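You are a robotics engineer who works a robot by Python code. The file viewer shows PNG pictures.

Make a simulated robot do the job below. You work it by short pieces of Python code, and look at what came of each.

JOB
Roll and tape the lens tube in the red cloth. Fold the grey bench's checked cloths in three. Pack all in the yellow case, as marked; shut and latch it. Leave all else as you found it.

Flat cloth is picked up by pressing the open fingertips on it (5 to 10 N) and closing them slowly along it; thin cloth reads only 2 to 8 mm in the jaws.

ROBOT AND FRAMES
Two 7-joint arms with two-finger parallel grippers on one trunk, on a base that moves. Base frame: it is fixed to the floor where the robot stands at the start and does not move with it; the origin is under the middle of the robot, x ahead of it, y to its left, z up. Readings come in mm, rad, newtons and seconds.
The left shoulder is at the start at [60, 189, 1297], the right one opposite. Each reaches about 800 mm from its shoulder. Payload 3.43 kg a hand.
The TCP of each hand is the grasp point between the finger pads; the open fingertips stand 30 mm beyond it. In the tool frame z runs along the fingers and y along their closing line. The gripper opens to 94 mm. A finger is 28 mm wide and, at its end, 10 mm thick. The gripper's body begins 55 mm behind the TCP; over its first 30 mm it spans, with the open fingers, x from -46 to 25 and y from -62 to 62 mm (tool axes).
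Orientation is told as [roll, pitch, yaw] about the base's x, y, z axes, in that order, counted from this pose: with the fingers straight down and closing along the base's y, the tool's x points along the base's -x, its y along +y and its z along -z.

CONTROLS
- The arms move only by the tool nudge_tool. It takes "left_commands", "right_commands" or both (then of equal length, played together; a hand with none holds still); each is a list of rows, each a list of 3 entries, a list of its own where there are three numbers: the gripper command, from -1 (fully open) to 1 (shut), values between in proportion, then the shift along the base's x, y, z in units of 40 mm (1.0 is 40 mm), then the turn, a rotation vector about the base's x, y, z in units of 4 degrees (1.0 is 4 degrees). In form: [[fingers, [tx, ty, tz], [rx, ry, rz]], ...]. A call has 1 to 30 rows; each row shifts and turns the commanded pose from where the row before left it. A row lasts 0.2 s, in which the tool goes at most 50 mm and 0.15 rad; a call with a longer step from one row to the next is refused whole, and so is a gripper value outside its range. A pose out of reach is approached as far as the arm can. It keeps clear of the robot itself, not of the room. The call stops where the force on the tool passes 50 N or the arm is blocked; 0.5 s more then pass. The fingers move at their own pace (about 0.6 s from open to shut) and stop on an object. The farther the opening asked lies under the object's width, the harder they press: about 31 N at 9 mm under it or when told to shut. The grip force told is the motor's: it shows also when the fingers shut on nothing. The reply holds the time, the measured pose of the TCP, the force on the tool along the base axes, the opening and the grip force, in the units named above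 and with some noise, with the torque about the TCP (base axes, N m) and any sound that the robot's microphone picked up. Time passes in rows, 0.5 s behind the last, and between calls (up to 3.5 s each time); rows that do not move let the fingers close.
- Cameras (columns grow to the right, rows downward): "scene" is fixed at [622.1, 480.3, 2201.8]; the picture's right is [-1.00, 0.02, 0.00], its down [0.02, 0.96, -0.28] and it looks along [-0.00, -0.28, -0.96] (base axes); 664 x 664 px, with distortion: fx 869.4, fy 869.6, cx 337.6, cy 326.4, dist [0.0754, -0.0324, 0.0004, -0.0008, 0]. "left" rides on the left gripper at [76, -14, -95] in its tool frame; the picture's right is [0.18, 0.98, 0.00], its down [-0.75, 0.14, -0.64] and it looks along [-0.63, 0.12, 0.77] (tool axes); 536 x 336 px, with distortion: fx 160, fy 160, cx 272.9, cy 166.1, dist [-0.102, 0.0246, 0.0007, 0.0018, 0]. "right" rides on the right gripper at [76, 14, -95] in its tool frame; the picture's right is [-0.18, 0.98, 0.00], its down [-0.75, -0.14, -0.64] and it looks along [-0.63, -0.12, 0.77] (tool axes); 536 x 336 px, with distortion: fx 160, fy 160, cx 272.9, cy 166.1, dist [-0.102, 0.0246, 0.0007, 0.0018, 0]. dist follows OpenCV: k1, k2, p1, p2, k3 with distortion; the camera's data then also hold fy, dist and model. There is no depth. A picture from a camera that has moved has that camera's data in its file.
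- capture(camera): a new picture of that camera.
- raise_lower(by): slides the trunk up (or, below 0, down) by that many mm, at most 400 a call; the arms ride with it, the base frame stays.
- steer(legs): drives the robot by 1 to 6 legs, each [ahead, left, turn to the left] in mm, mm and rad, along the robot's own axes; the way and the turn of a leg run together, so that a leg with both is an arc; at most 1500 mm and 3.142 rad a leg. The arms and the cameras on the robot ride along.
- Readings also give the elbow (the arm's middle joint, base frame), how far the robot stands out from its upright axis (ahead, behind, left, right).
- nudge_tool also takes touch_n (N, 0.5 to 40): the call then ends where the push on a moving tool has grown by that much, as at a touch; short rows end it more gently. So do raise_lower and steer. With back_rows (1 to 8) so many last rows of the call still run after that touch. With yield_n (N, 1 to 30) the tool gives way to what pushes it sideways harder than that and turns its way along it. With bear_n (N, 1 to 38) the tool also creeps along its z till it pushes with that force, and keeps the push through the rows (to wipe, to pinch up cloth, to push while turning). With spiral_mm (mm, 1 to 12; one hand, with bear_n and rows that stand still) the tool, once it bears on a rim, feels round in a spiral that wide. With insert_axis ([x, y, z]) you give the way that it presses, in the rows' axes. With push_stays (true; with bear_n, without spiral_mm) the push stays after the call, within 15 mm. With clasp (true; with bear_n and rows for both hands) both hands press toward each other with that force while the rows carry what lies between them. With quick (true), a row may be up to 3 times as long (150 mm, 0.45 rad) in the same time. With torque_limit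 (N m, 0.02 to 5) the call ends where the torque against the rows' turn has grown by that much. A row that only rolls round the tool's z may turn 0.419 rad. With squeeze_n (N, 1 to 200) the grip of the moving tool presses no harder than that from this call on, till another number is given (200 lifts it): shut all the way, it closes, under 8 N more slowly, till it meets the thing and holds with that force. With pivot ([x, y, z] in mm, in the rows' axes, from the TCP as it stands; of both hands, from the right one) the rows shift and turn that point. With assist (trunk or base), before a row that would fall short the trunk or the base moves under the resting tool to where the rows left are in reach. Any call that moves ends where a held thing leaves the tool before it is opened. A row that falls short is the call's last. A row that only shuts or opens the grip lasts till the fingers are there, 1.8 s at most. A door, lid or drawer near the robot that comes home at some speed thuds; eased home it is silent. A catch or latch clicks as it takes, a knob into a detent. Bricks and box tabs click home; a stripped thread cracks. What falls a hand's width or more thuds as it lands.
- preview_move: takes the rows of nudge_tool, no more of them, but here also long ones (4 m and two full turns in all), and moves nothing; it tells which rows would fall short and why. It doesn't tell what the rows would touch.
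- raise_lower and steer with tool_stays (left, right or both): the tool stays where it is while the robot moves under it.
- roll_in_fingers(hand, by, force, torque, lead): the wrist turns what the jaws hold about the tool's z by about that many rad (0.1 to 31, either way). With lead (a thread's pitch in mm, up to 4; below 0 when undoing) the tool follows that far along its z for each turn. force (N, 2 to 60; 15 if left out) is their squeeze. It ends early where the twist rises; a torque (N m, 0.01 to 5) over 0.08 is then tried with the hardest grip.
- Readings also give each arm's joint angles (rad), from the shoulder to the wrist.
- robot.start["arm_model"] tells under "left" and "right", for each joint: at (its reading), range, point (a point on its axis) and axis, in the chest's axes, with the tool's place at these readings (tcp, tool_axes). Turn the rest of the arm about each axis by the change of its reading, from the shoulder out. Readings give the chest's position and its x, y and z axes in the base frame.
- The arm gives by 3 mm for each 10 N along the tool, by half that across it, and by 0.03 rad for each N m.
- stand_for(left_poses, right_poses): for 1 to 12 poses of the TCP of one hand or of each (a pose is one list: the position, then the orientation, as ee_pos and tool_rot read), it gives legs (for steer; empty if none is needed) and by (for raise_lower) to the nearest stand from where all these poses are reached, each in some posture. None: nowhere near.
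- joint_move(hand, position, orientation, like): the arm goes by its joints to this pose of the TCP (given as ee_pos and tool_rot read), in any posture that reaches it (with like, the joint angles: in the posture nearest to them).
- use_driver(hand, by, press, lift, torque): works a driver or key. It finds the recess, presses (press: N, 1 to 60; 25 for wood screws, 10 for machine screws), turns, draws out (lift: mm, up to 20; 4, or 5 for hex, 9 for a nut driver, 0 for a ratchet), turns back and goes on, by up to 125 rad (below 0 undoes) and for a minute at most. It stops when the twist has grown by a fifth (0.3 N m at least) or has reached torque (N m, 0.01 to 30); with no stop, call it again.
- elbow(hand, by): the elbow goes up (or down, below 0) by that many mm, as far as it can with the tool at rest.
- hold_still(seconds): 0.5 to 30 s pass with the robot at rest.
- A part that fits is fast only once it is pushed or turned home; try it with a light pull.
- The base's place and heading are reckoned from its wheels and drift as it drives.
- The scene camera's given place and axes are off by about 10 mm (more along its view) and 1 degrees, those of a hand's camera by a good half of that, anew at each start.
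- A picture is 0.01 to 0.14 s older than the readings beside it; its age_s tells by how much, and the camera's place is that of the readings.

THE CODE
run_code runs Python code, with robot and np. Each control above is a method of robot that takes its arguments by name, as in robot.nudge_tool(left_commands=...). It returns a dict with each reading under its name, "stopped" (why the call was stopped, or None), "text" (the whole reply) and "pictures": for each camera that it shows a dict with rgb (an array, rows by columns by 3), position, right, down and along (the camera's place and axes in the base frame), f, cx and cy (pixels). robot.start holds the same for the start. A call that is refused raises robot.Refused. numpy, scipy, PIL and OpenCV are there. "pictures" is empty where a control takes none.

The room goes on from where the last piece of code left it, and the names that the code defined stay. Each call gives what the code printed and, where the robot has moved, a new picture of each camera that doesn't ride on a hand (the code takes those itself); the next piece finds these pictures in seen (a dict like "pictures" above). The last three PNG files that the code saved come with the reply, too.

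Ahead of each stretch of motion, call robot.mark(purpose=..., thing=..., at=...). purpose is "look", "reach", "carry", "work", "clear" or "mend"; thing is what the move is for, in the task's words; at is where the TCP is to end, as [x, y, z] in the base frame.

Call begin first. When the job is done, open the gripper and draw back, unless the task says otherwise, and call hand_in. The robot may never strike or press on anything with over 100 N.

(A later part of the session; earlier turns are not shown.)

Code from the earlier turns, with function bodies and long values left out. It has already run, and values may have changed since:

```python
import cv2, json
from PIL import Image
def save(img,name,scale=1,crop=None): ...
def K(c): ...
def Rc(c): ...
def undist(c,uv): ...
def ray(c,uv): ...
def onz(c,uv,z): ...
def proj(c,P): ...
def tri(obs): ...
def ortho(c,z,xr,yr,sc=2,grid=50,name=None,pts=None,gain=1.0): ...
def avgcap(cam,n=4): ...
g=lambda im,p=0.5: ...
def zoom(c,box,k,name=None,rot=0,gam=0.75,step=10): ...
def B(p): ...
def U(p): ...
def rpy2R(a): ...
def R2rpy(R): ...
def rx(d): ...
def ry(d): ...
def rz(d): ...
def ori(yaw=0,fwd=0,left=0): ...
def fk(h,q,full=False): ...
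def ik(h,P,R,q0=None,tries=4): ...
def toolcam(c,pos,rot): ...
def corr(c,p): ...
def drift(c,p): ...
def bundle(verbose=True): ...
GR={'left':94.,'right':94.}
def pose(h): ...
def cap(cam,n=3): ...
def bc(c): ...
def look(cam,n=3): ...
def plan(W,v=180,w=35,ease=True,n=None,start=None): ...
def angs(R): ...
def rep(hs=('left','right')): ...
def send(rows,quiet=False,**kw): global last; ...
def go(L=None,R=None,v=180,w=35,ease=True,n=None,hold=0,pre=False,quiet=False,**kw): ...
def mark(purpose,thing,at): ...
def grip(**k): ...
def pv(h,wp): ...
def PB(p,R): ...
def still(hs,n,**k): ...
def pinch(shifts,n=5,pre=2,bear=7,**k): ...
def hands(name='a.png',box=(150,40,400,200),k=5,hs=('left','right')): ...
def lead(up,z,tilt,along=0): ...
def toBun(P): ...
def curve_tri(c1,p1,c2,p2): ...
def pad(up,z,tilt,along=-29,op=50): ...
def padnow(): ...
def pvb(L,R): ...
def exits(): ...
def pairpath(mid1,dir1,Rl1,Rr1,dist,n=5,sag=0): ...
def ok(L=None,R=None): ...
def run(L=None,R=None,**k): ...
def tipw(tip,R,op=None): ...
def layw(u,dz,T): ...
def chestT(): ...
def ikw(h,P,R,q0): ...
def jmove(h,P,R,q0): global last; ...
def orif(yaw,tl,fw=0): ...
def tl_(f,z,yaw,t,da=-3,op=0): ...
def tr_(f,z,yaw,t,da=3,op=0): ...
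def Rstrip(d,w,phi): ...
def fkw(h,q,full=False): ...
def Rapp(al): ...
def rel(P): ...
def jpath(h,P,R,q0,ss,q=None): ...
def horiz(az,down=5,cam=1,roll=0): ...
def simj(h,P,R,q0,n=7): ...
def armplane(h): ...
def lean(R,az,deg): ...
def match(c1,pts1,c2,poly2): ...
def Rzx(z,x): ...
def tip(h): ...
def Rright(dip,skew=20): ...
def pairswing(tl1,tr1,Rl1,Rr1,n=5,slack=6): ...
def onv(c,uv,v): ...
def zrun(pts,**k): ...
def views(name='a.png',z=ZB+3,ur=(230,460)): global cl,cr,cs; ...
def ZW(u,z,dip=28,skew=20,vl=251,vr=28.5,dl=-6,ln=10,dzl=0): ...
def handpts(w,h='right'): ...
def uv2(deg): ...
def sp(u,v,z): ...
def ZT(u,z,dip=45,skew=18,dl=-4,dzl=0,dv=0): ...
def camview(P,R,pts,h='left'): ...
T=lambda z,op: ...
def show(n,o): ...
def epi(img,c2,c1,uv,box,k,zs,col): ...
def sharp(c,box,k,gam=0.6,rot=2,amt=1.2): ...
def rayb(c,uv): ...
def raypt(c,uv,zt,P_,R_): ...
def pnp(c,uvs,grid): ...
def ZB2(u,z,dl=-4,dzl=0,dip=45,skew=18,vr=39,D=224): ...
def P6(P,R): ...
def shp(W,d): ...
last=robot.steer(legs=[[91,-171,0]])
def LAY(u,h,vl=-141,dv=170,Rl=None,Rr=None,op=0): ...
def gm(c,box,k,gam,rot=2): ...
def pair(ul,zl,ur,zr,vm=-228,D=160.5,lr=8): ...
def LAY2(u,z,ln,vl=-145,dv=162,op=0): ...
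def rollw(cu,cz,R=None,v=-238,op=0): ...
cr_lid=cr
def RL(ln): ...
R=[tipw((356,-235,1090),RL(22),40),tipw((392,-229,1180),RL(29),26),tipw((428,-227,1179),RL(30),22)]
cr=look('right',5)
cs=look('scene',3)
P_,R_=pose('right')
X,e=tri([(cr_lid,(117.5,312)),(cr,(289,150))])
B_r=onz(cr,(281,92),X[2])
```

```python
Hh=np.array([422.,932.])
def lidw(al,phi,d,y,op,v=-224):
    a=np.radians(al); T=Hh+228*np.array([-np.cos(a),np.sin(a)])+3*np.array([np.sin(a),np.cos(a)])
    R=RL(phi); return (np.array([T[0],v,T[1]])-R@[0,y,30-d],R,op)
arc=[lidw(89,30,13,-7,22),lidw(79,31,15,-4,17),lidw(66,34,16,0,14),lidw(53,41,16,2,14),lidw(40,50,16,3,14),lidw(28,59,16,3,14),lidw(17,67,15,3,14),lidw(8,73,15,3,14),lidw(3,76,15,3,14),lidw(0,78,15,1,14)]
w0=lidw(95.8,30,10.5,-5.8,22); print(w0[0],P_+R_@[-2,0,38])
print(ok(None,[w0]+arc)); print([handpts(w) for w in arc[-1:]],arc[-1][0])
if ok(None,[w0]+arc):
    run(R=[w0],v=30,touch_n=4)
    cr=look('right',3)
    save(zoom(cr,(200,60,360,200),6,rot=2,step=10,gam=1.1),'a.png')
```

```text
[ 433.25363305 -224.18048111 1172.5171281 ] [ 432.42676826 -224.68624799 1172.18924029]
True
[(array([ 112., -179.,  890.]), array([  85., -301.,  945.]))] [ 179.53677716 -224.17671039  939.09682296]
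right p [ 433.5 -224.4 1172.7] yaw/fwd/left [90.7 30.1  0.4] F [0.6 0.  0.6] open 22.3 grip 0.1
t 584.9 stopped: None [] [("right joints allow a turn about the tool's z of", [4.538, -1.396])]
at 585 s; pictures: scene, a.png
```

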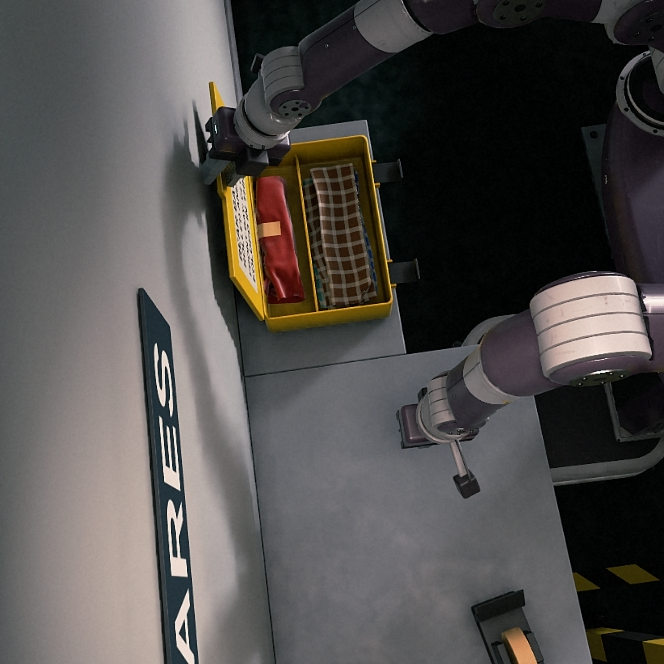

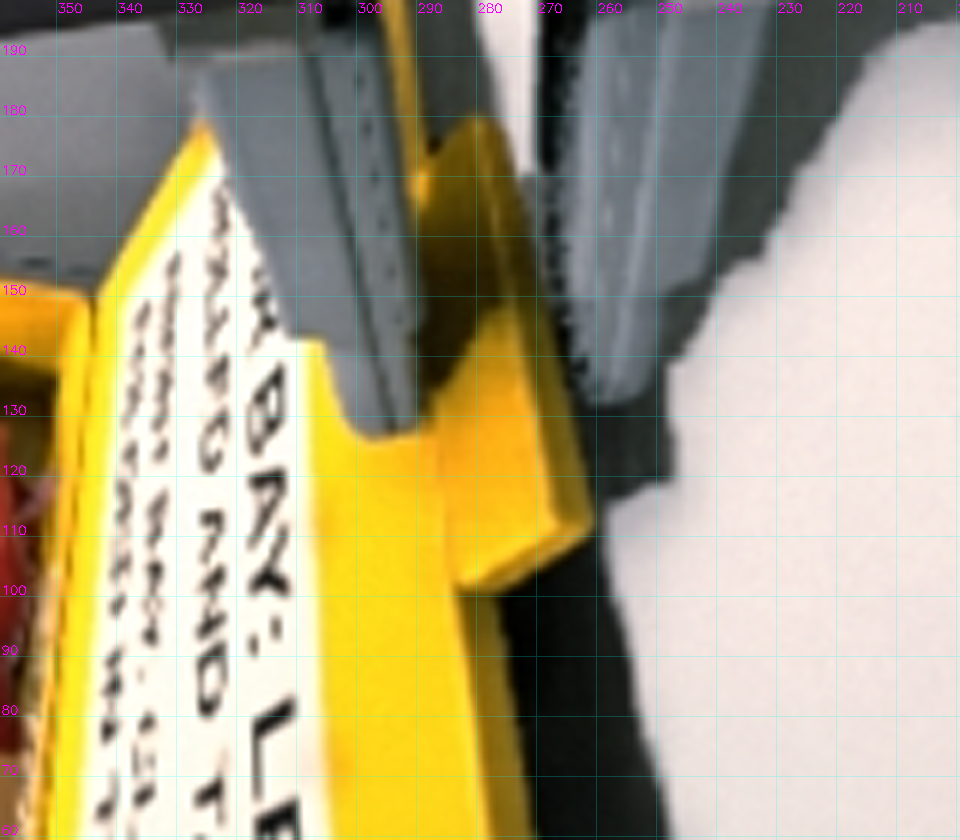

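```python
mark('work','lid of the yellow case',arc[-1][0])
run(R=arc[:4],v=[45,70,90,90],w=30)
print(last['right_joint angles'])
cr=look('right',3)
save(zoom(cr,(200,60,360,200),6,rot=2,step=10,gam=1.1),'a.png')
P_,R_=pose('right'); print(proj(cr,np.array([P_+R_@[34,3,14],P_+R_@[34,-3,14],P_+R_@[34,3,34]])).round(1))
```

```text
PREVIEW: right hand would fall short: row 4 (row 4: joint 2, 3 at its end (1 is at the shoulder); short by 12.0 mm and 0.035 rad; another posture of the arm reaches the last pose; with assist the robot looks for a place from which the rows are in reach)
Traceback (most recent call last):
  File "code261", line 2, in <module>
    run(R=arc[:4],v=[45,70,90,90],w=30)
    ~~~^^^^^^^^^^^^^^^^^^^^^^^^^^^^^^^^
  File "code54", line 7, in run
    if not ok(L,R): raise RuntimeError('preview')
                    ^^^^^^^^^^^^^^^^^^^^^^^^^^^^^
RuntimeError: preview
at 585 s; pictures: scene
```

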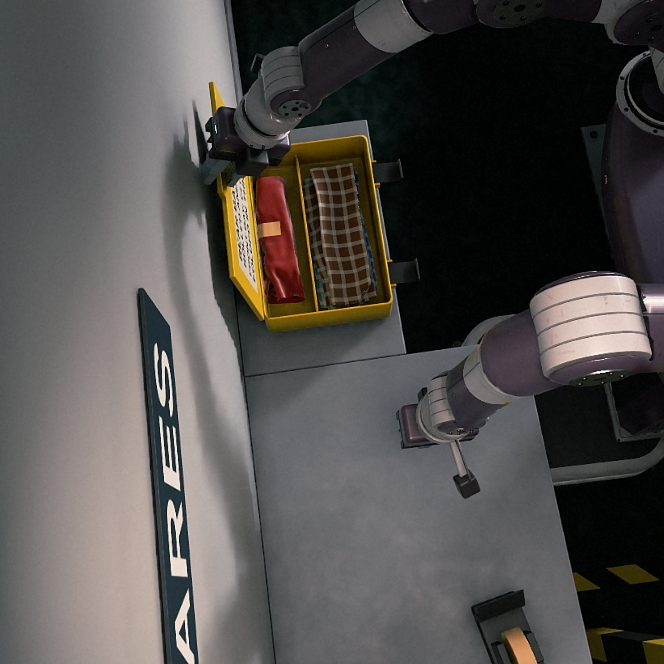

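```python
am=robot.start['arm_model']['right']; print([ (j['range']) for j in (am['joints'] if 'joints' in am else [am[k] for k in am if isinstance(am[k],dict) and 'range' in am[k]])])
q=np.array(last['right_joint angles']); print(q)
for w in arc:
    e,q=ikw('right',w[0],w[1],q); P,R,pts=fkw('right',q,True); print(round(e,1),q.round(2),pts[3].round(),pts[5].round())
print(pv('right',arc)); print(pv('right',arc[:5]))
rows,_=plan({'right':arc[:4]},[45,70,90,90],30); print(len(rows['right']),robot.preview_move(right_commands=rows['right'])['text'])
```

```text
[]
[-0.01   0.712  0.284  1.265  0.023  0.354 -1.604]
0.0 [-0.01  0.62  0.33  1.38  0.03  0.28 -1.61] [  85. -225. 1511.] [ 304. -225. 1349.]
0.0 [-0.01  0.5   0.41  1.54  0.05  0.15 -1.63] [  65. -225. 1529.] [ 265. -225. 1343.]
0.0 [-0.01  0.4   0.47  1.76 -0.1  -0.08 -1.48] [  47. -225. 1542.] [ 209. -225. 1323.]
0.0 [-0.01  0.32  0.63  1.93 -0.03 -0.45 -1.56] [  41. -225. 1535.] [ 145. -226. 1282.]
0.0 [-0.01  0.35  0.85  1.98 -0.02 -0.9  -1.57] [  56. -226. 1495.] [  83. -226. 1224.]
0.0 [-0.    0.5   1.06  1.87 -0.02 -1.31 -1.58] [  77. -227. 1427.] [  36. -226. 1157.]
0.0 [ 0.    0.73  1.19  1.65 -0.02 -1.6  -1.58] [  85. -228. 1350.] [   3. -226. 1090.]
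0.0 [ 0.    0.96  1.22  1.43 -0.03 -1.76 -1.58] [  82. -228. 1290.] [ -13. -227. 1034.]
0.0 [ 0.    1.1   1.22  1.31 -0.03 -1.81 -1.59] [  77. -228. 1259.] [ -18. -227. 1003.]
0.0 [ 0.    1.19  1.2   1.22 -0.03 -1.84 -1.59] [  72. -228. 1238.] [ -21. -227.  982.]
right hand would fall short: row 4, 5, 6, 7, 8, 9 (row 4: joint 2, 3 at its end (1 is at the shoulder); short by 26.0 mm and 0.07 rad; another posture of the arm reaches the last pose; with assist the robot looks for a place from which the rows are in reach)
right hand would fall short: row 4, 5 (row 4: joint 2, 3 at its end (1 is at the shoulder); short by 22.0 mm and 0.052 rad; another posture of the arm reaches the last pose; with assist the robot looks for a place from which the rows are in reach)
14 every row is in reach
at 585 s; pictures: scene
```

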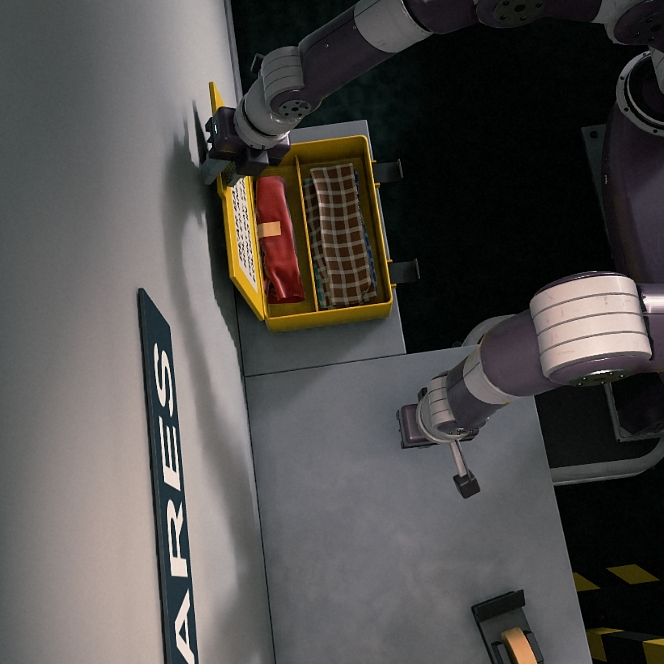

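```python
def RL(ln): return lean(ori(90.7),0.0,ln)
arc=[lidw(89,30,13,-7,22),lidw(79,31,15,-4,17),lidw(66,34,16,0,14),lidw(53,41,16,2,14),lidw(40,50,16,3,14),lidw(28,59,16,3,14),lidw(17,67,15,3,14),lidw(8,73,15,3,14),lidw(3,76,15,3,14),lidw(0,78,15,1,14)]
rows,_=plan({'right':arc},[45,70,90,90,90,90,90,70,45,25],30); print(len(rows['right']))
t=robot.preview_move(right_commands=rows['right'][:30])['text']; print(t)
if 'every row' in t:
    go(R=arc[:4],v=[45,70,90,90],w=30)
    print(last['right_joint angles'])
    cr=look('right',3)
    save(zoom(cr,(200,60,360,200),6,rot=2,step=10,gam=1.1),'a.png')
    P_,R_=pose('right'); print(proj(cr,np.array([P_+R_@[34,3,14],P_+R_@[34,-3,14],P_+R_@[34,3,34]])).round(1))
```

```text
30
every row is in reach
right p [ 279.3 -224.4 1127.6] yaw/fwd/left [90.7 41.1 -0.1] F [-0.2 -0.7  0.4] open 13.7 grip 0.6
t 588.5 stopped: None [] [("right joints allow a turn about the tool's z of", [4.538, -1.396])]
[-0.014, 0.257, 0.724, 1.874, 0.003, -0.433, -1.588]
[[276.7 111.3]
 [268.1 112.8]
 [276.5 102.1]]
at 588 s; pictures: scene, a.png
```

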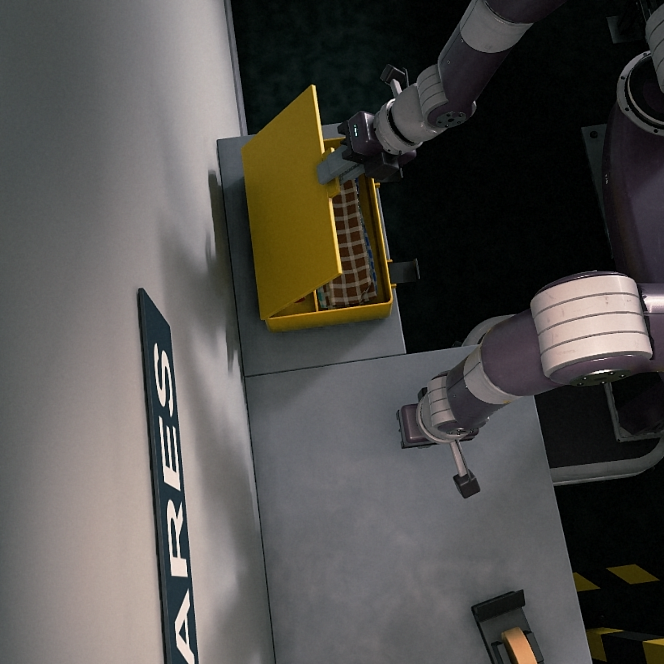

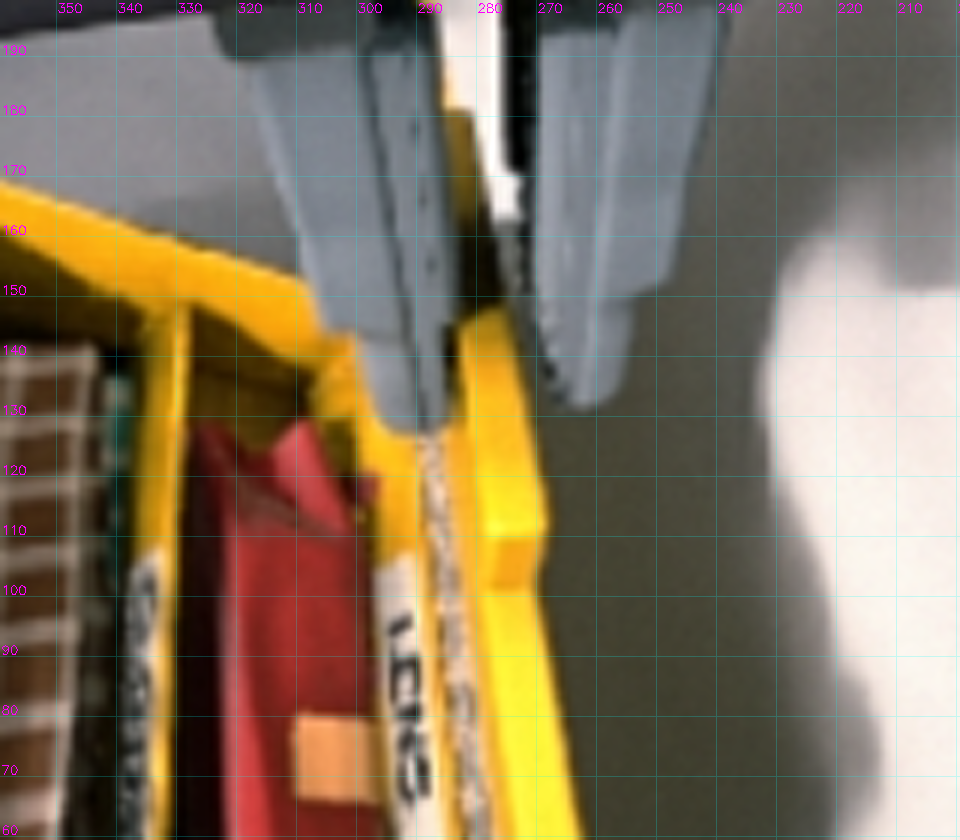

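```python
rows,_=plan({'right':arc[4:]},[90,90,90,70,40,18],30)
t=robot.preview_move(right_commands=rows['right'][:30])['text']; print(len(rows['right']),t)
if 'every row' in t:
    go(R=arc[4:],v=[90,90,90,70,40,18],w=30)
    print(last['right_joint angles'])
    cr=look('right',5); cs=look('scene',4)
    save(zoom(cr,(180,0,420,220),4,rot=2,step=10,gam=0.9),'a.png')
    save(zoom(cs,(230,110,440,350),4,step=20,gam=0.8),'b.png')
```

```text
20 every row is in reach
right p [ 180.  -223.4  941.9] yaw/fwd/left [91.1 78.4  0.4] F [-0.3  0.4  9.3] open 14.8 grip 3.6
t 592.5 stopped: None [] [("right joints allow a turn about the tool's z of", [4.538, -1.396])]
[-0.009, 1.131, 1.311, 1.133, -0.009, -1.803, -1.585]
at 593 s; pictures: scene, a.png, b.png
```

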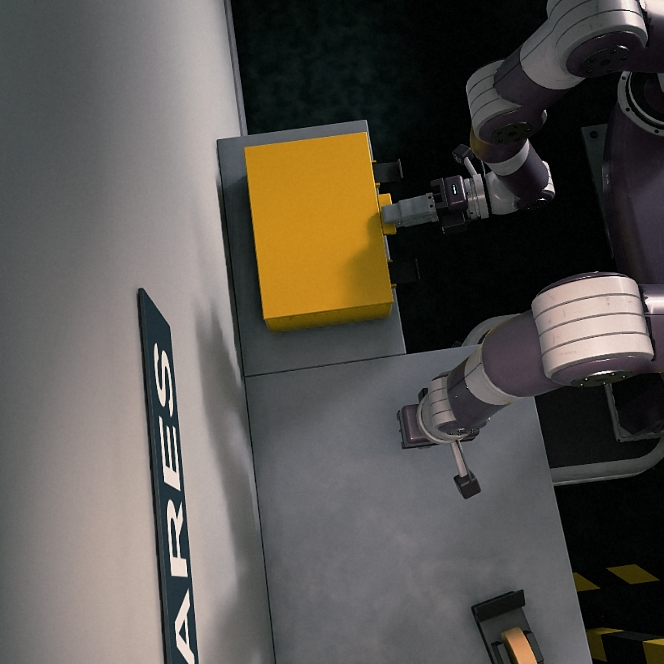

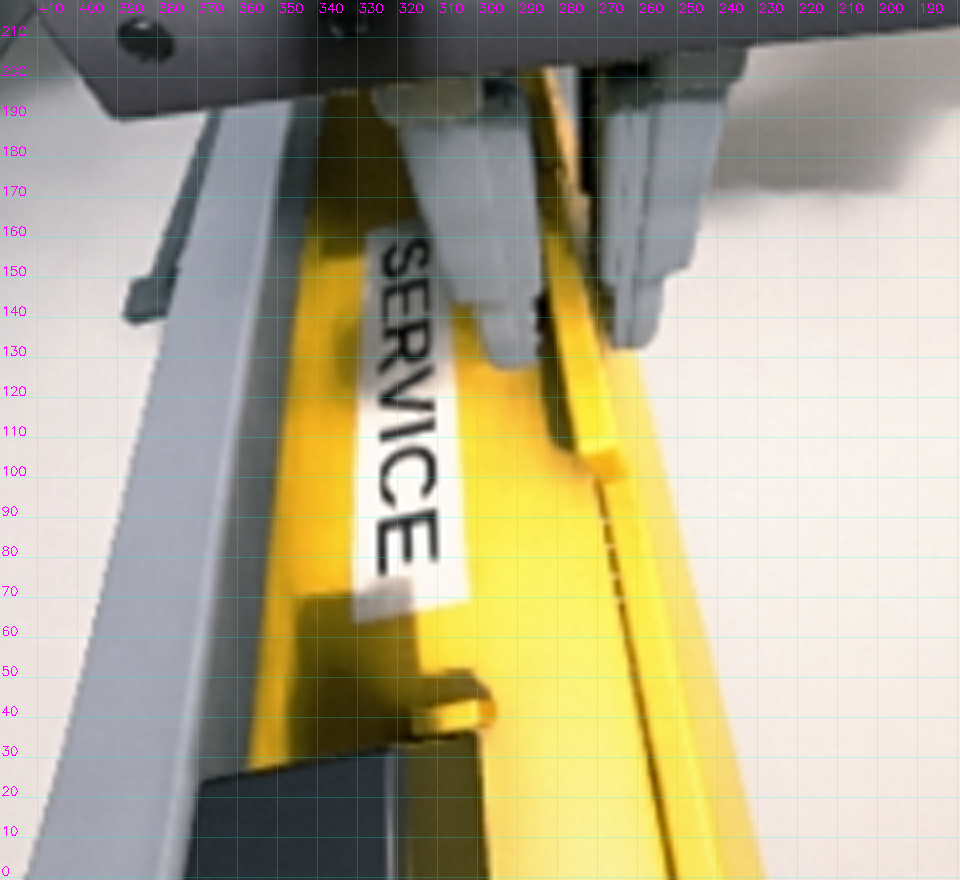

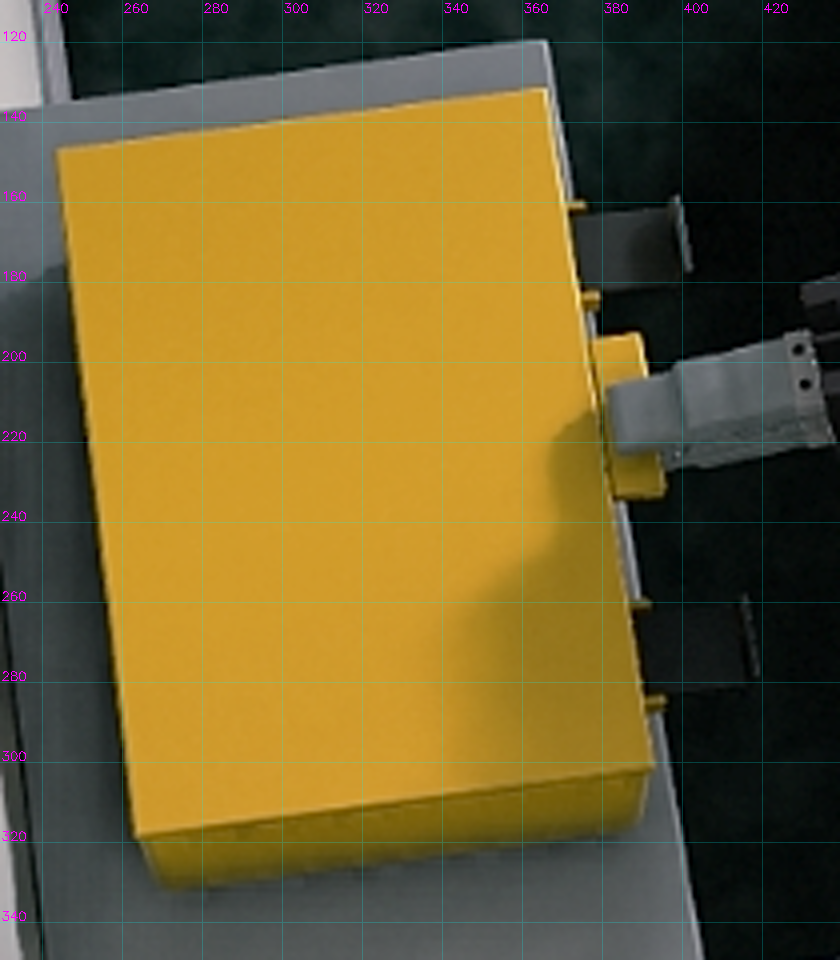

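```python
save(np.hstack([zoom(cr,(285,0,385,60),8,rot=2,step=10,gam=0.6),zoom(cs,(365,150,415,190),12,step=5,gam=0.45)]),'a.png')
save(zoom(cs,(380,250,430,295),14,step=5,gam=0.35),'b.png')
print(cr['position'],tip('right'))
print('lug',tri([(cr,(305,41)),(cs,(379,184.5))]))
print('hook top left',tri([(cr,(322,32.5)),(cs,(402,177))]))
for uv in [(300,36),(318,34),(321,33),(325,32),(369,24)]: print(uv,[onv(cr,uv,v).round(1).tolist() for v in (-288,-291,-294)])
print('rim line',[onv(cr,(262,50),v).round(1).tolist() for v in (-280,-290)])
```

```text
[  88.43044846 -297.3563527   953.50750944] [ 209.34549618 -223.39364645  935.85809145]
lug (array([ 209.7, -294.1,  908.7]), [0.3, 0.3])
hook top left (array([ 170.6, -298.1,  915.5]), [0.7, 0.7])
(300, 36) [[-4111.2, -288.0, 2391.8], [-2764.7, -291.0, 1930.6], [-1418.1, -294.0, 1469.5]]
(318, 34) [[3465.2, -288.0, -544.0], [2382.5, -291.0, -63.8], [1299.8, -294.0, 416.3]]
(321, 33) [[18218.7, -288.0, -7398.4], [12405.4, -291.0, -4720.4], [6592.2, -294.0, -2042.5]]
(325, 32) [[-9126.8, -288.0, 5410.4], [-6172.1, -291.0, 3981.3], [-3217.3, -294.0, 2552.3]]
(369, 24) [[-1674.1, -288.0, 2267.4], [-1108.9, -291.0, 1846.1], [-543.8, -294.0, 1424.8]]
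rim line [[719.6, -280.0, 871.3], [356.0, -290.0, 918.6]]
at 593 s; pictures: a.png, b.png
```

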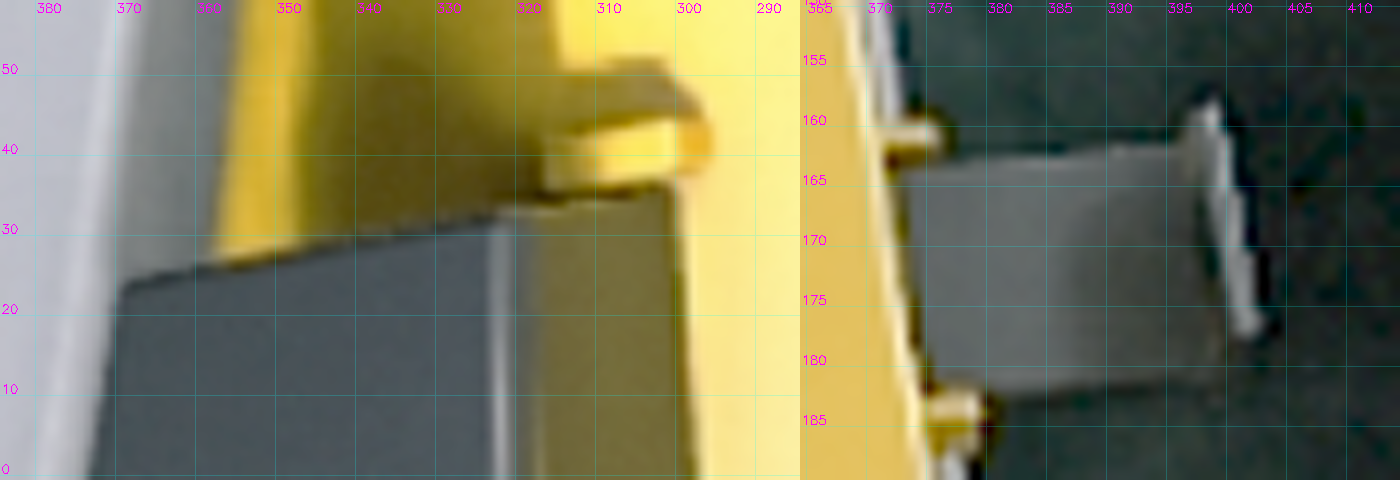

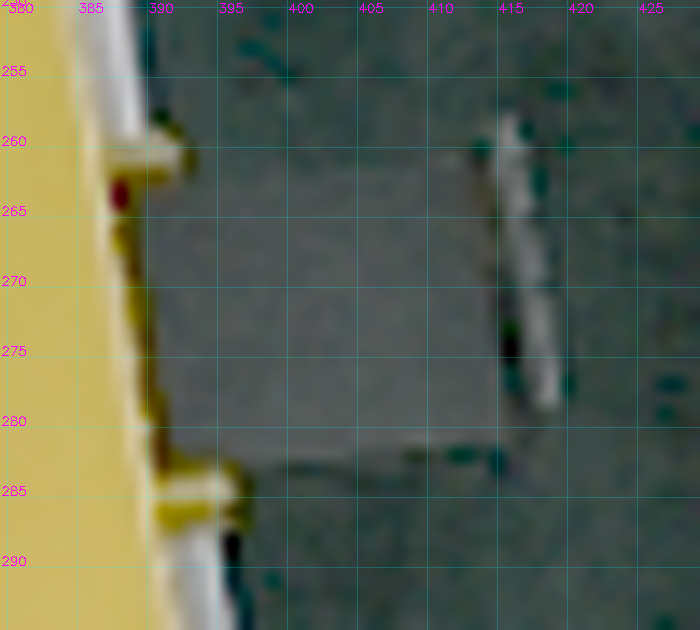

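```python
def onu(c,uv,u):
    d=ray(c,uv)[0]; p=np.array(c['position']); return p+d*(u-p[0])/d[0]
for nm,uv,us in [('flap root',(300,36),(212,216,219)),('hook top rear',(318,34),(172,175)),('hook top front',(323,32),(169,172)),('face bottom',(369,24),(169,173,177)),('lug top',(297,41),(212,216)),('lug bottom',(316,39),(208,212)),('rim line',(262,50),(218,221)),('lid top edge',(253,50),(218,221)),('case bottom',(356,40),(218,221)),('shelf edge',(366,40),(204,207))]:
    print(nm,[onu(cr,uv,u).round(1).tolist() for u in us])
for nm,uv,z in [('R hook top',(398.7,158.5),916),('R hook top',(402,177.5),916),('R flap end',(399.5,181),898),('R flap root',(375,183),905),('R lug',(379.5,184),909),('L hook',(415.5,258),916),('L hook',(418.7,278.5),916),('L lug',(396.5,284.5),909),('lid FL',(393,301),941),('lid FR',(366,131.5),941),('lid RL',(263,318),941)]:
    print(nm,onz(cs,uv,z).round(1))
```

```text
flap root [[212.0, -297.6, 911.2], [216.0, -297.6, 909.8], [219.0, -297.6, 908.8]]
hook top rear [[172.0, -297.1, 916.4], [175.0, -297.1, 915.1]]
hook top front [[169.0, -297.6, 915.5], [172.0, -297.6, 914.1]]
face bottom [[169.0, -297.8, 893.4], [173.0, -297.8, 890.5], [177.0, -297.8, 887.5]]
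lug top [[212.0, -295.1, 913.5], [216.0, -295.1, 912.2]]
lug bottom [[208.0, -294.5, 901.9], [212.0, -294.4, 900.2]]
rim line [[218.0, -293.8, 936.6], [221.0, -293.7, 936.2]]
lid top edge [[218.0, -294.9, 942.7], [221.0, -294.9, 942.4]]
case bottom [[218.0, -289.5, 866.1], [221.0, -289.4, 864.0]]
shelf edge [[204.0, -289.5, 868.0], [207.0, -289.3, 865.7]]
R hook top [ 171.3 -332.8  916. ]
R hook top [ 170.9 -297.7  916. ]
R flap end [ 173.7 -300.7  898. ]
R flap root [ 215.5 -299.2  905. ]
R lug [ 208.8 -294.4  909. ]
L hook [ 170.3 -153.9  916. ]
L hook [ 170.6 -118.5  916. ]
L lug [ 206.5 -115.6  909. ]
lid FL [219.1 -78.3 941. ]
lid FR [ 220.8 -376.   941. ]
lid RL [422.9 -77.2 941. ]
at 593 s; pictures: none, as the robot has not moved
```

```python
def latw(u,z,v,phi=78,az=0,op=0):
    "u,z: upper corner of the shut fingertips"
    R=rz(az)@lean(ori(90),0,phi); return (np.array([u,v,z])-R@[0,-10,30],R,op)
P_,R_=pose('right')
RLh=lean(ori(-90),-38,10)
Lw=[tipw((215,120,1005),lean(ori(-90),-5,5),0),tipw((240,10,1000),lean(ori(-90),-20,7),0),tipw((262,-120,985),lean(ori(-90),-32,9),0),tipw((272,-190,962),RLh,0),tipw((274,-200,947),RLh,0)]
Rw=[(P_+[0,0,1.5]-R_[:,2]*8,R_,GR['right']),(P_+[0,0,1.5]-R_[:,2]*36,R_,14),latw(152,922,-272,op=4),latw(160,882,-314),latw(188,881,-315.5)]
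sw=lambda v,az:[latw(189,905,v,az=az),latw(191,925,v,az=az),latw(197,936,v,az=az),latw(216,939,v,az=az)]
rows,_=plan({'left':Lw,'right':Rw},[120,120,120,100,50],35); print(len(rows['left']))
print(robot.preview_move(left_commands=rows['left'][:30],right_commands=rows['right'][:30])['text'])
for az in (0,15,25):
    R2=Rw+sw(-315.5,0)+[latw(150,930,-290),latw(150,882,-140,az=az),latw(188,881,-135,az=az)]+sw(-135,az)
    L2=Lw+[Lw[-1]]*(len(R2)-len(Lw))
    print(az,pvb(L2,R2))
```

```text
20
every row is in reach
0 23 right hand would fall short: row 19 (row 19: the arm would meet the robot's body; short by 18.0 mm and 0.0 rad; another posture of the arm reaches the last pose; with assist the robot looks for a place from which the rows are in reach)
15 23 every row is in reach
25 23 every row is in reach
at 593 s; pictures: scene
```

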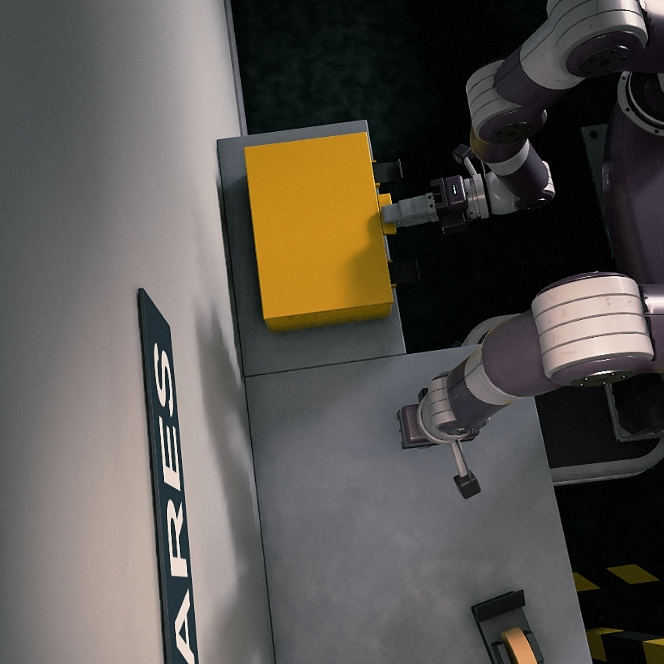

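```python
mark('reach','right latch of the yellow case',Rw[-1][0])
go(L=Lw,R=Rw,v=[120,120,120,100,50],w=35)
mark('work','lid of the yellow case',Lw[-1][0]-[0,0,8])
still(['left'],4,bear_n=15,push_stays=True)
print(tip('left'),tip('right'),last['right_joint angles'])
cr=look('right',4); cs=look('scene',3)
save(zoom(cr,(180,40,400,220),4,rot=2,step=10,gam=0.7),'a.png')
save(zoom(cs,(300,110,480,330),4,step=20,gam=0.6),'b.png')
```

```text
left p [ 269.8 -195.9  976.3] yaw/fwd/left [-90.6   7.8  -6.1] F [1.1 1.2 1. ] open 0.0 grip 24.4
right p [ 155.8 -316.5  874. ] yaw/fwd/left [89.9 77.6  0.1] F [ 0.2 -1.   1.4] open 0.0 grip 24.4
t 597.7 stopped: None [] [("right joints allow a turn about the tool's z of", [4.887, -1.222]), ("left joints allow a turn about the tool's z of", [2.094, -3.84])]
left p [ 270.6 -196.6  971.3] yaw/fwd/left [-90.5   7.9  -5.8] F [-2.7  4.5 15.1] open 0.0 grip 24.4
t 598.6 stopped: None [] [('left_still pressing with', 15), ('left_mean force', [-0.82, 2.35, 6.85]), ('right_mean force', [0.19, -0.94, 1.27]), ("left joints allow a turn about the tool's z of", [2.094, -3.84])]
[ 274.73782083 -199.63965654  941.73365714] [ 184.24188035 -315.3910472   868.00555959] [0.661, 1.428, 1.232, 0.81, -0.658, -1.614, -1.773]
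at 599 s; pictures: scene, a.png, b.png
```

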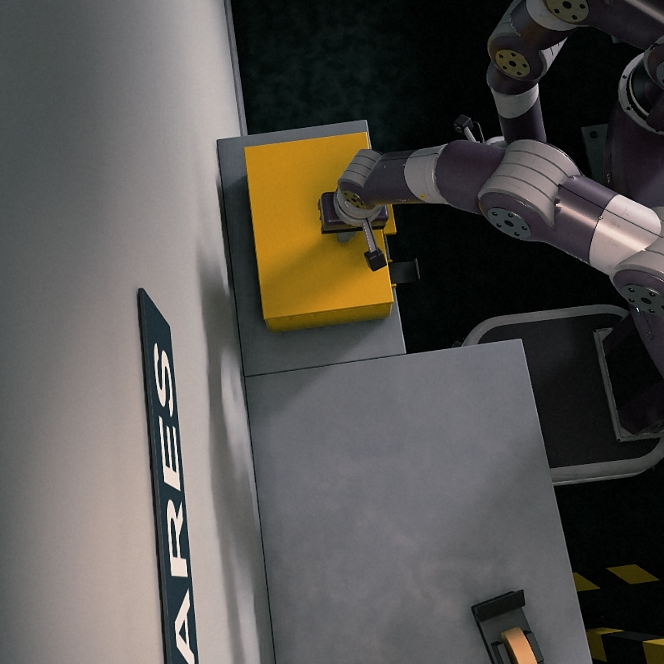

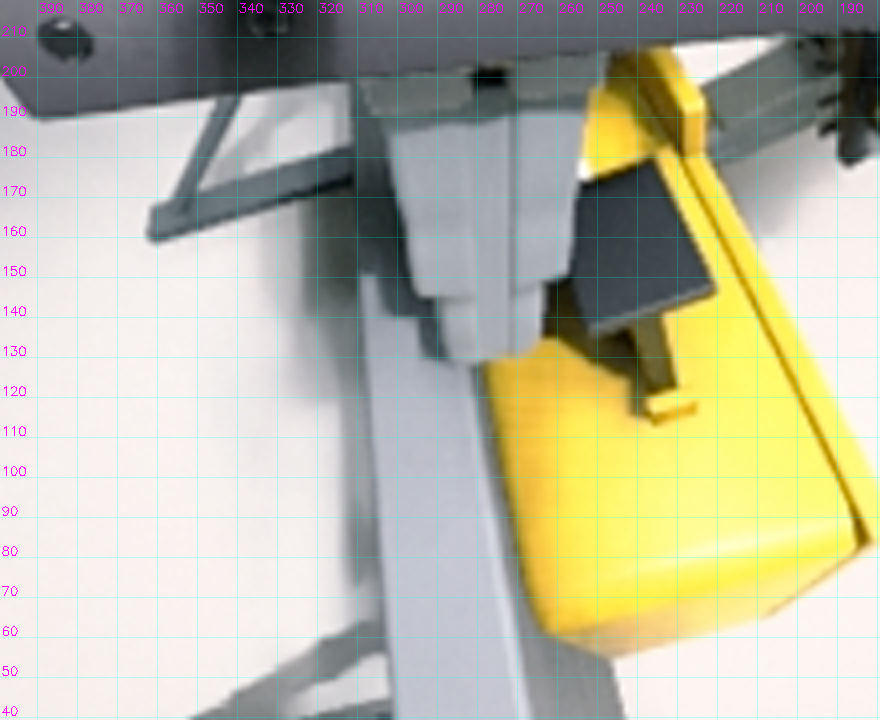

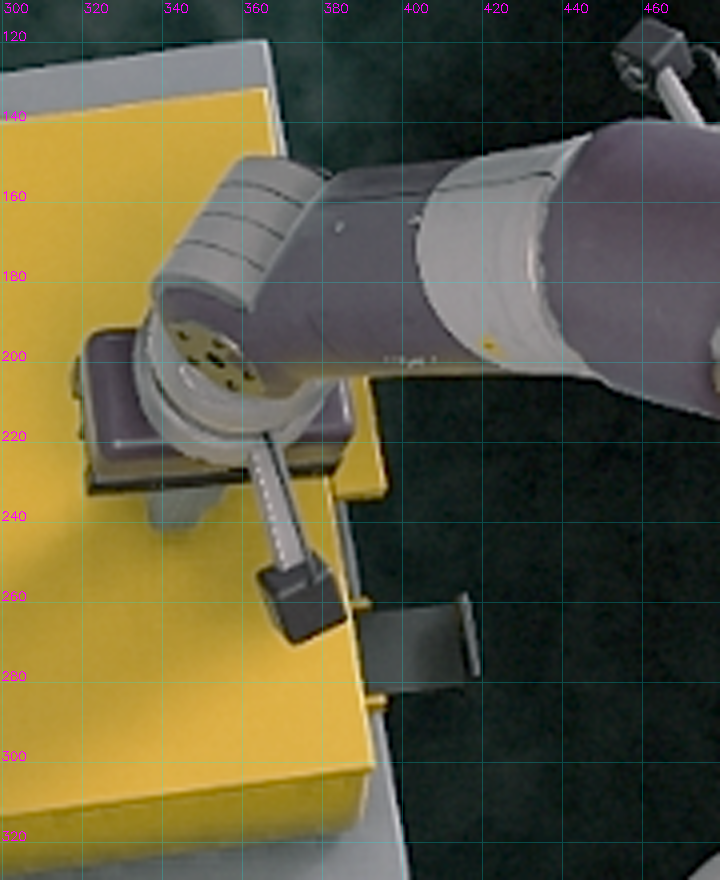

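```python
for nm,uv in [('lip',(252,136)),('hook',(220,146)),('flap root',(235,121)),('lug',(231,116))]: print(nm,onv(cr,uv,-333 if nm!='lug' else -338).round(1))
print('lid corner',onv(cr,(181,84),-376).round(1))
W=[latw(189,905,-315.5),latw(190,924,-315.5),latw(195,934,-315.5),latw(201,937,-315.5)]
mark('work','right latch of the yellow case',latw(212,937,-315.5)[0])
run(R=W,v=30,touch_n=12)
print(last['text'][-400:])
cr=look('right',4)
save(zoom(cr,(200,60,360,200),6,rot=2,step=10,gam=0.7),'a.png')
```

```text
lip [ 175.3 -333.   890.2]
hook [ 173.2 -333.   915.5]
flap root [ 216.  -333.   903.4]
lug [ 218.3 -338.   905.7]
lid corner [ 219.8 -376.   937.5]
right p [ 170.8 -316.4  933.1] yaw/fwd/left [89.9 78.1 -0.1] F [ 0.3 -0.9  1.3] open 0.0 grip 24.3
t 602.4 stopped: None [] [('left_still pressing with', 15), ("right joints allow a turn about the tool's z of", [4.887, -1.222]), ('heard', 'click')]
, 1.016, -0.606, -1.642, -1.766]
right_elbow: [383.0, -229.0, 1241.8]
right joints allow a turn about the tool's z of: [4.887, -1.222]
trunk travel left (down, up): [-892.0, 98.0]
robot x, y, heading: [114.6, 52.4, 0.106]
stands out: [530.0, 250.0, 280.0, 380.0]
chest position: [113.5, 54.4, 1319.6]
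chest axes: [[0.9943, 0.1062, 0.0001], [-0.1062, 0.9943, 0.0006], [0.0, -0.0006, 1.0]]
heard: click
at 602 s; pictures: scene, a.png
```

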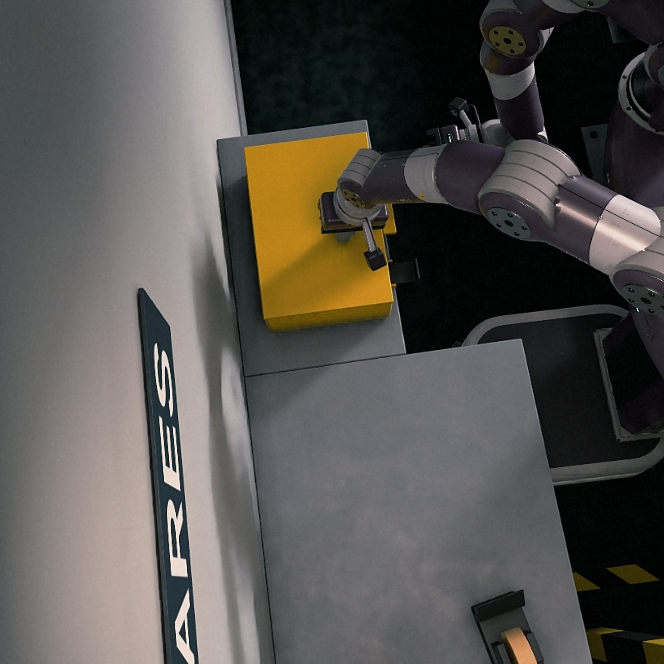

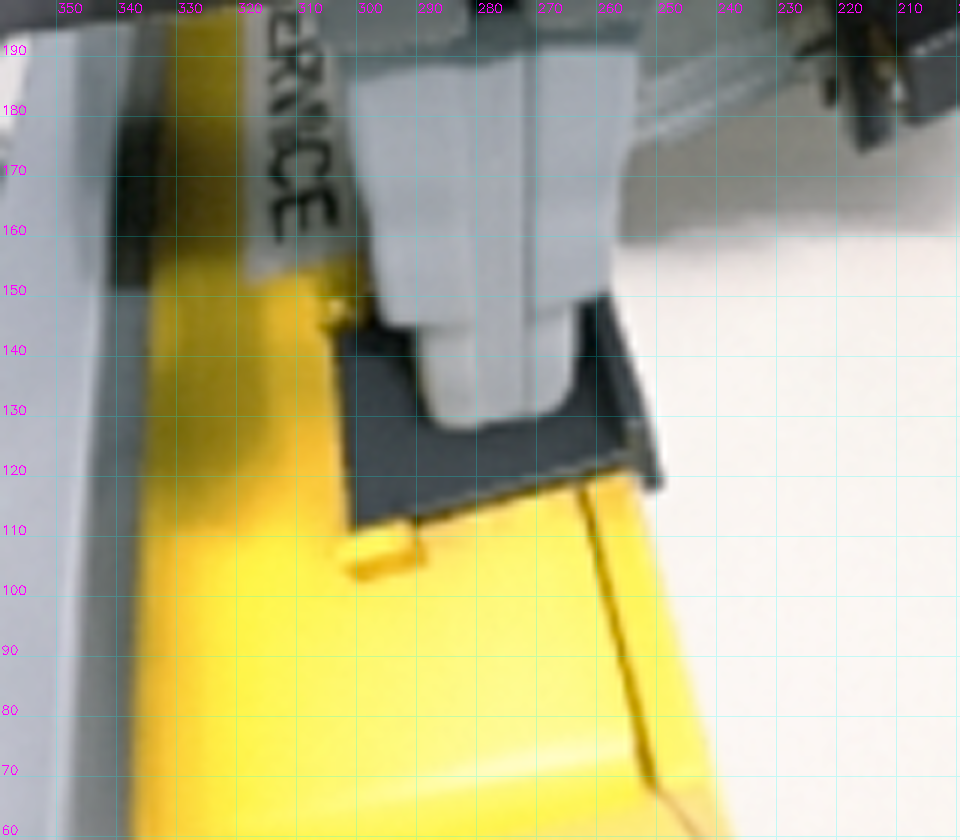

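```python
run(R=[latw(216,935,-315.5)],v=20,touch_n=6)
P_,R_=pose('right'); print('corner',P_+R_@[0,-10,30])
cr=look('right',4)
save(zoom(cr,(220,80,340,180),8,rot=2,step=10,gam=0.7),'a.png')
for nm,uv in [('hook tip',(249,118)),('flap top',(255,122)),('root',(301,111))]: print(nm,onv(cr,uv,-333).round(1))
```

```text
right p [ 175.3 -315.9  932.2] yaw/fwd/left [89.4 78.2 -0.5] F [-1.8 -2.8  2. ] open 0.0 grip 24.2
t 603.9 stopped: stopped in row 5 (right hand): the force on the tool changed by as much as was asked; the commanded pose now lies on the row's line, as far along as the tool got [] [('left_still pressing with', 15), ("right joints allow a turn about the tool's z of", [4.887, -1.222]), ('stopped in row 5 (right hand)', "the force on the tool changed by as much as was asked; the commanded pose now lies on the row's line, as far along as the tool got")]
corner [ 206.72284801 -316.02698337  935.85857593]
hook tip [ 235.7 -333.   947.9]
flap top [ 222.  -333.   943.3]
root [ 221. -333.  900.]
at 604 s; pictures: scene, a.png
```

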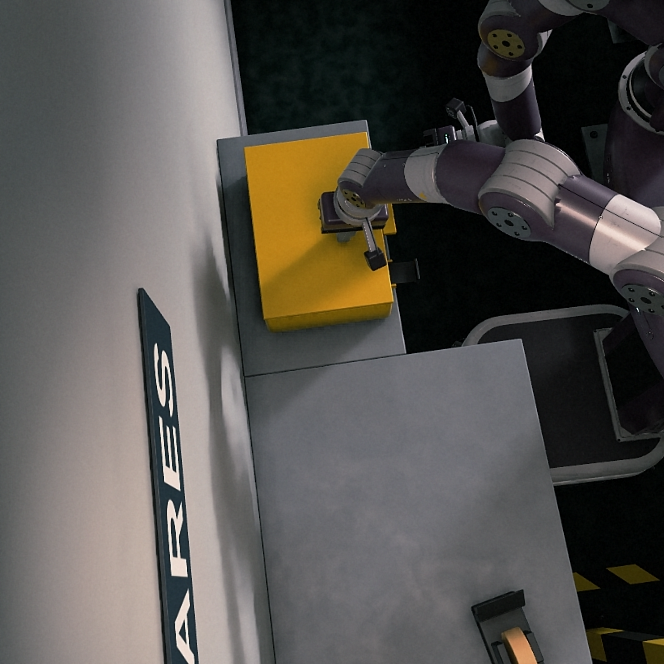

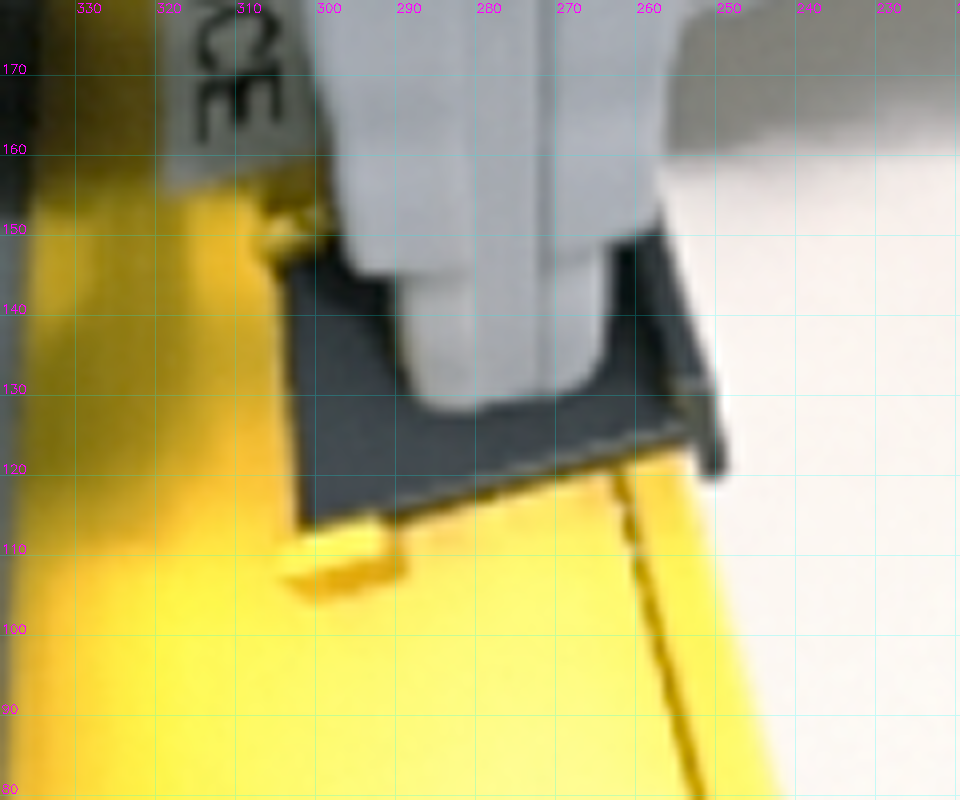

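```python
rep()
c=look('scene',1) if False else None
```

```text
left p [ 270.7 -196.7  971.2] yaw/fwd/left [-90.6   7.8  -5.7] F [-1.9  4.6 14.4] open 0.0 grip 24.6
right p [ 175.3 -315.9  932.2] yaw/fwd/left [89.4 78.2 -0.5] F [-1.8 -2.8  2. ] open 0.0 grip 24.2
t 603.9 stopped: stopped in row 5 (right hand): the force on the tool changed by as much as was asked; the commanded pose now lies on the row's line, as far along as the tool got [] [('left_still pressing with', 15), ("right joints allow a turn about the tool's z of", [4.887, -1.222]), ('stopped in row 5 (right hand)', "the force on the tool changed by as much as was asked; the commanded pose now lies on the row's line, as far along as the tool got")]
at 604 s; pictures: none, as the robot has not moved
```

```python
cs=look('scene',3); cr=look('right',3); cl=look('left',3)
Image.fromarray(cs['rgb']).save('s.png')
Image.fromarray(cv2.resize(cr['rgb'],None,fx=2,fy=2,interpolation=cv2.INTER_CUBIC)).save('r.png')
Image.fromarray(cv2.resize(cl['rgb'],None,fx=2,fy=2,interpolation=cv2.INTER_CUBIC)).save('l.png')
W=[latw(165,932,-310),latw(150,915,-240,az=10),latw(150,882,-145,az=20),latw(188,881,-135,az=20)]
print(ok(R=W))
W2=W+[latw(189,905,-135,az=20),latw(190,924,-135,az=20),latw(195,934,-135,az=20),latw(201,937,-135,az=20),latw(216,935,-135,az=20)]
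print(ok(R=W2))
for w_ in W2: print(w_[0].round(1))
```

```text
True
True
[ 133.6 -310.   928.5]
[ 119.1 -245.5  911.5]
[ 120.5 -155.7  878.5]
[ 158.5 -145.7  877.5]
[ 159.5 -145.7  901.5]
[ 160.5 -145.7  920.5]
[ 165.5 -145.7  930.5]
[ 171.5 -145.7  933.5]
[ 186.5 -145.7  931.5]
at 604 s; pictures: scene, s.png, r.png, l.png
```

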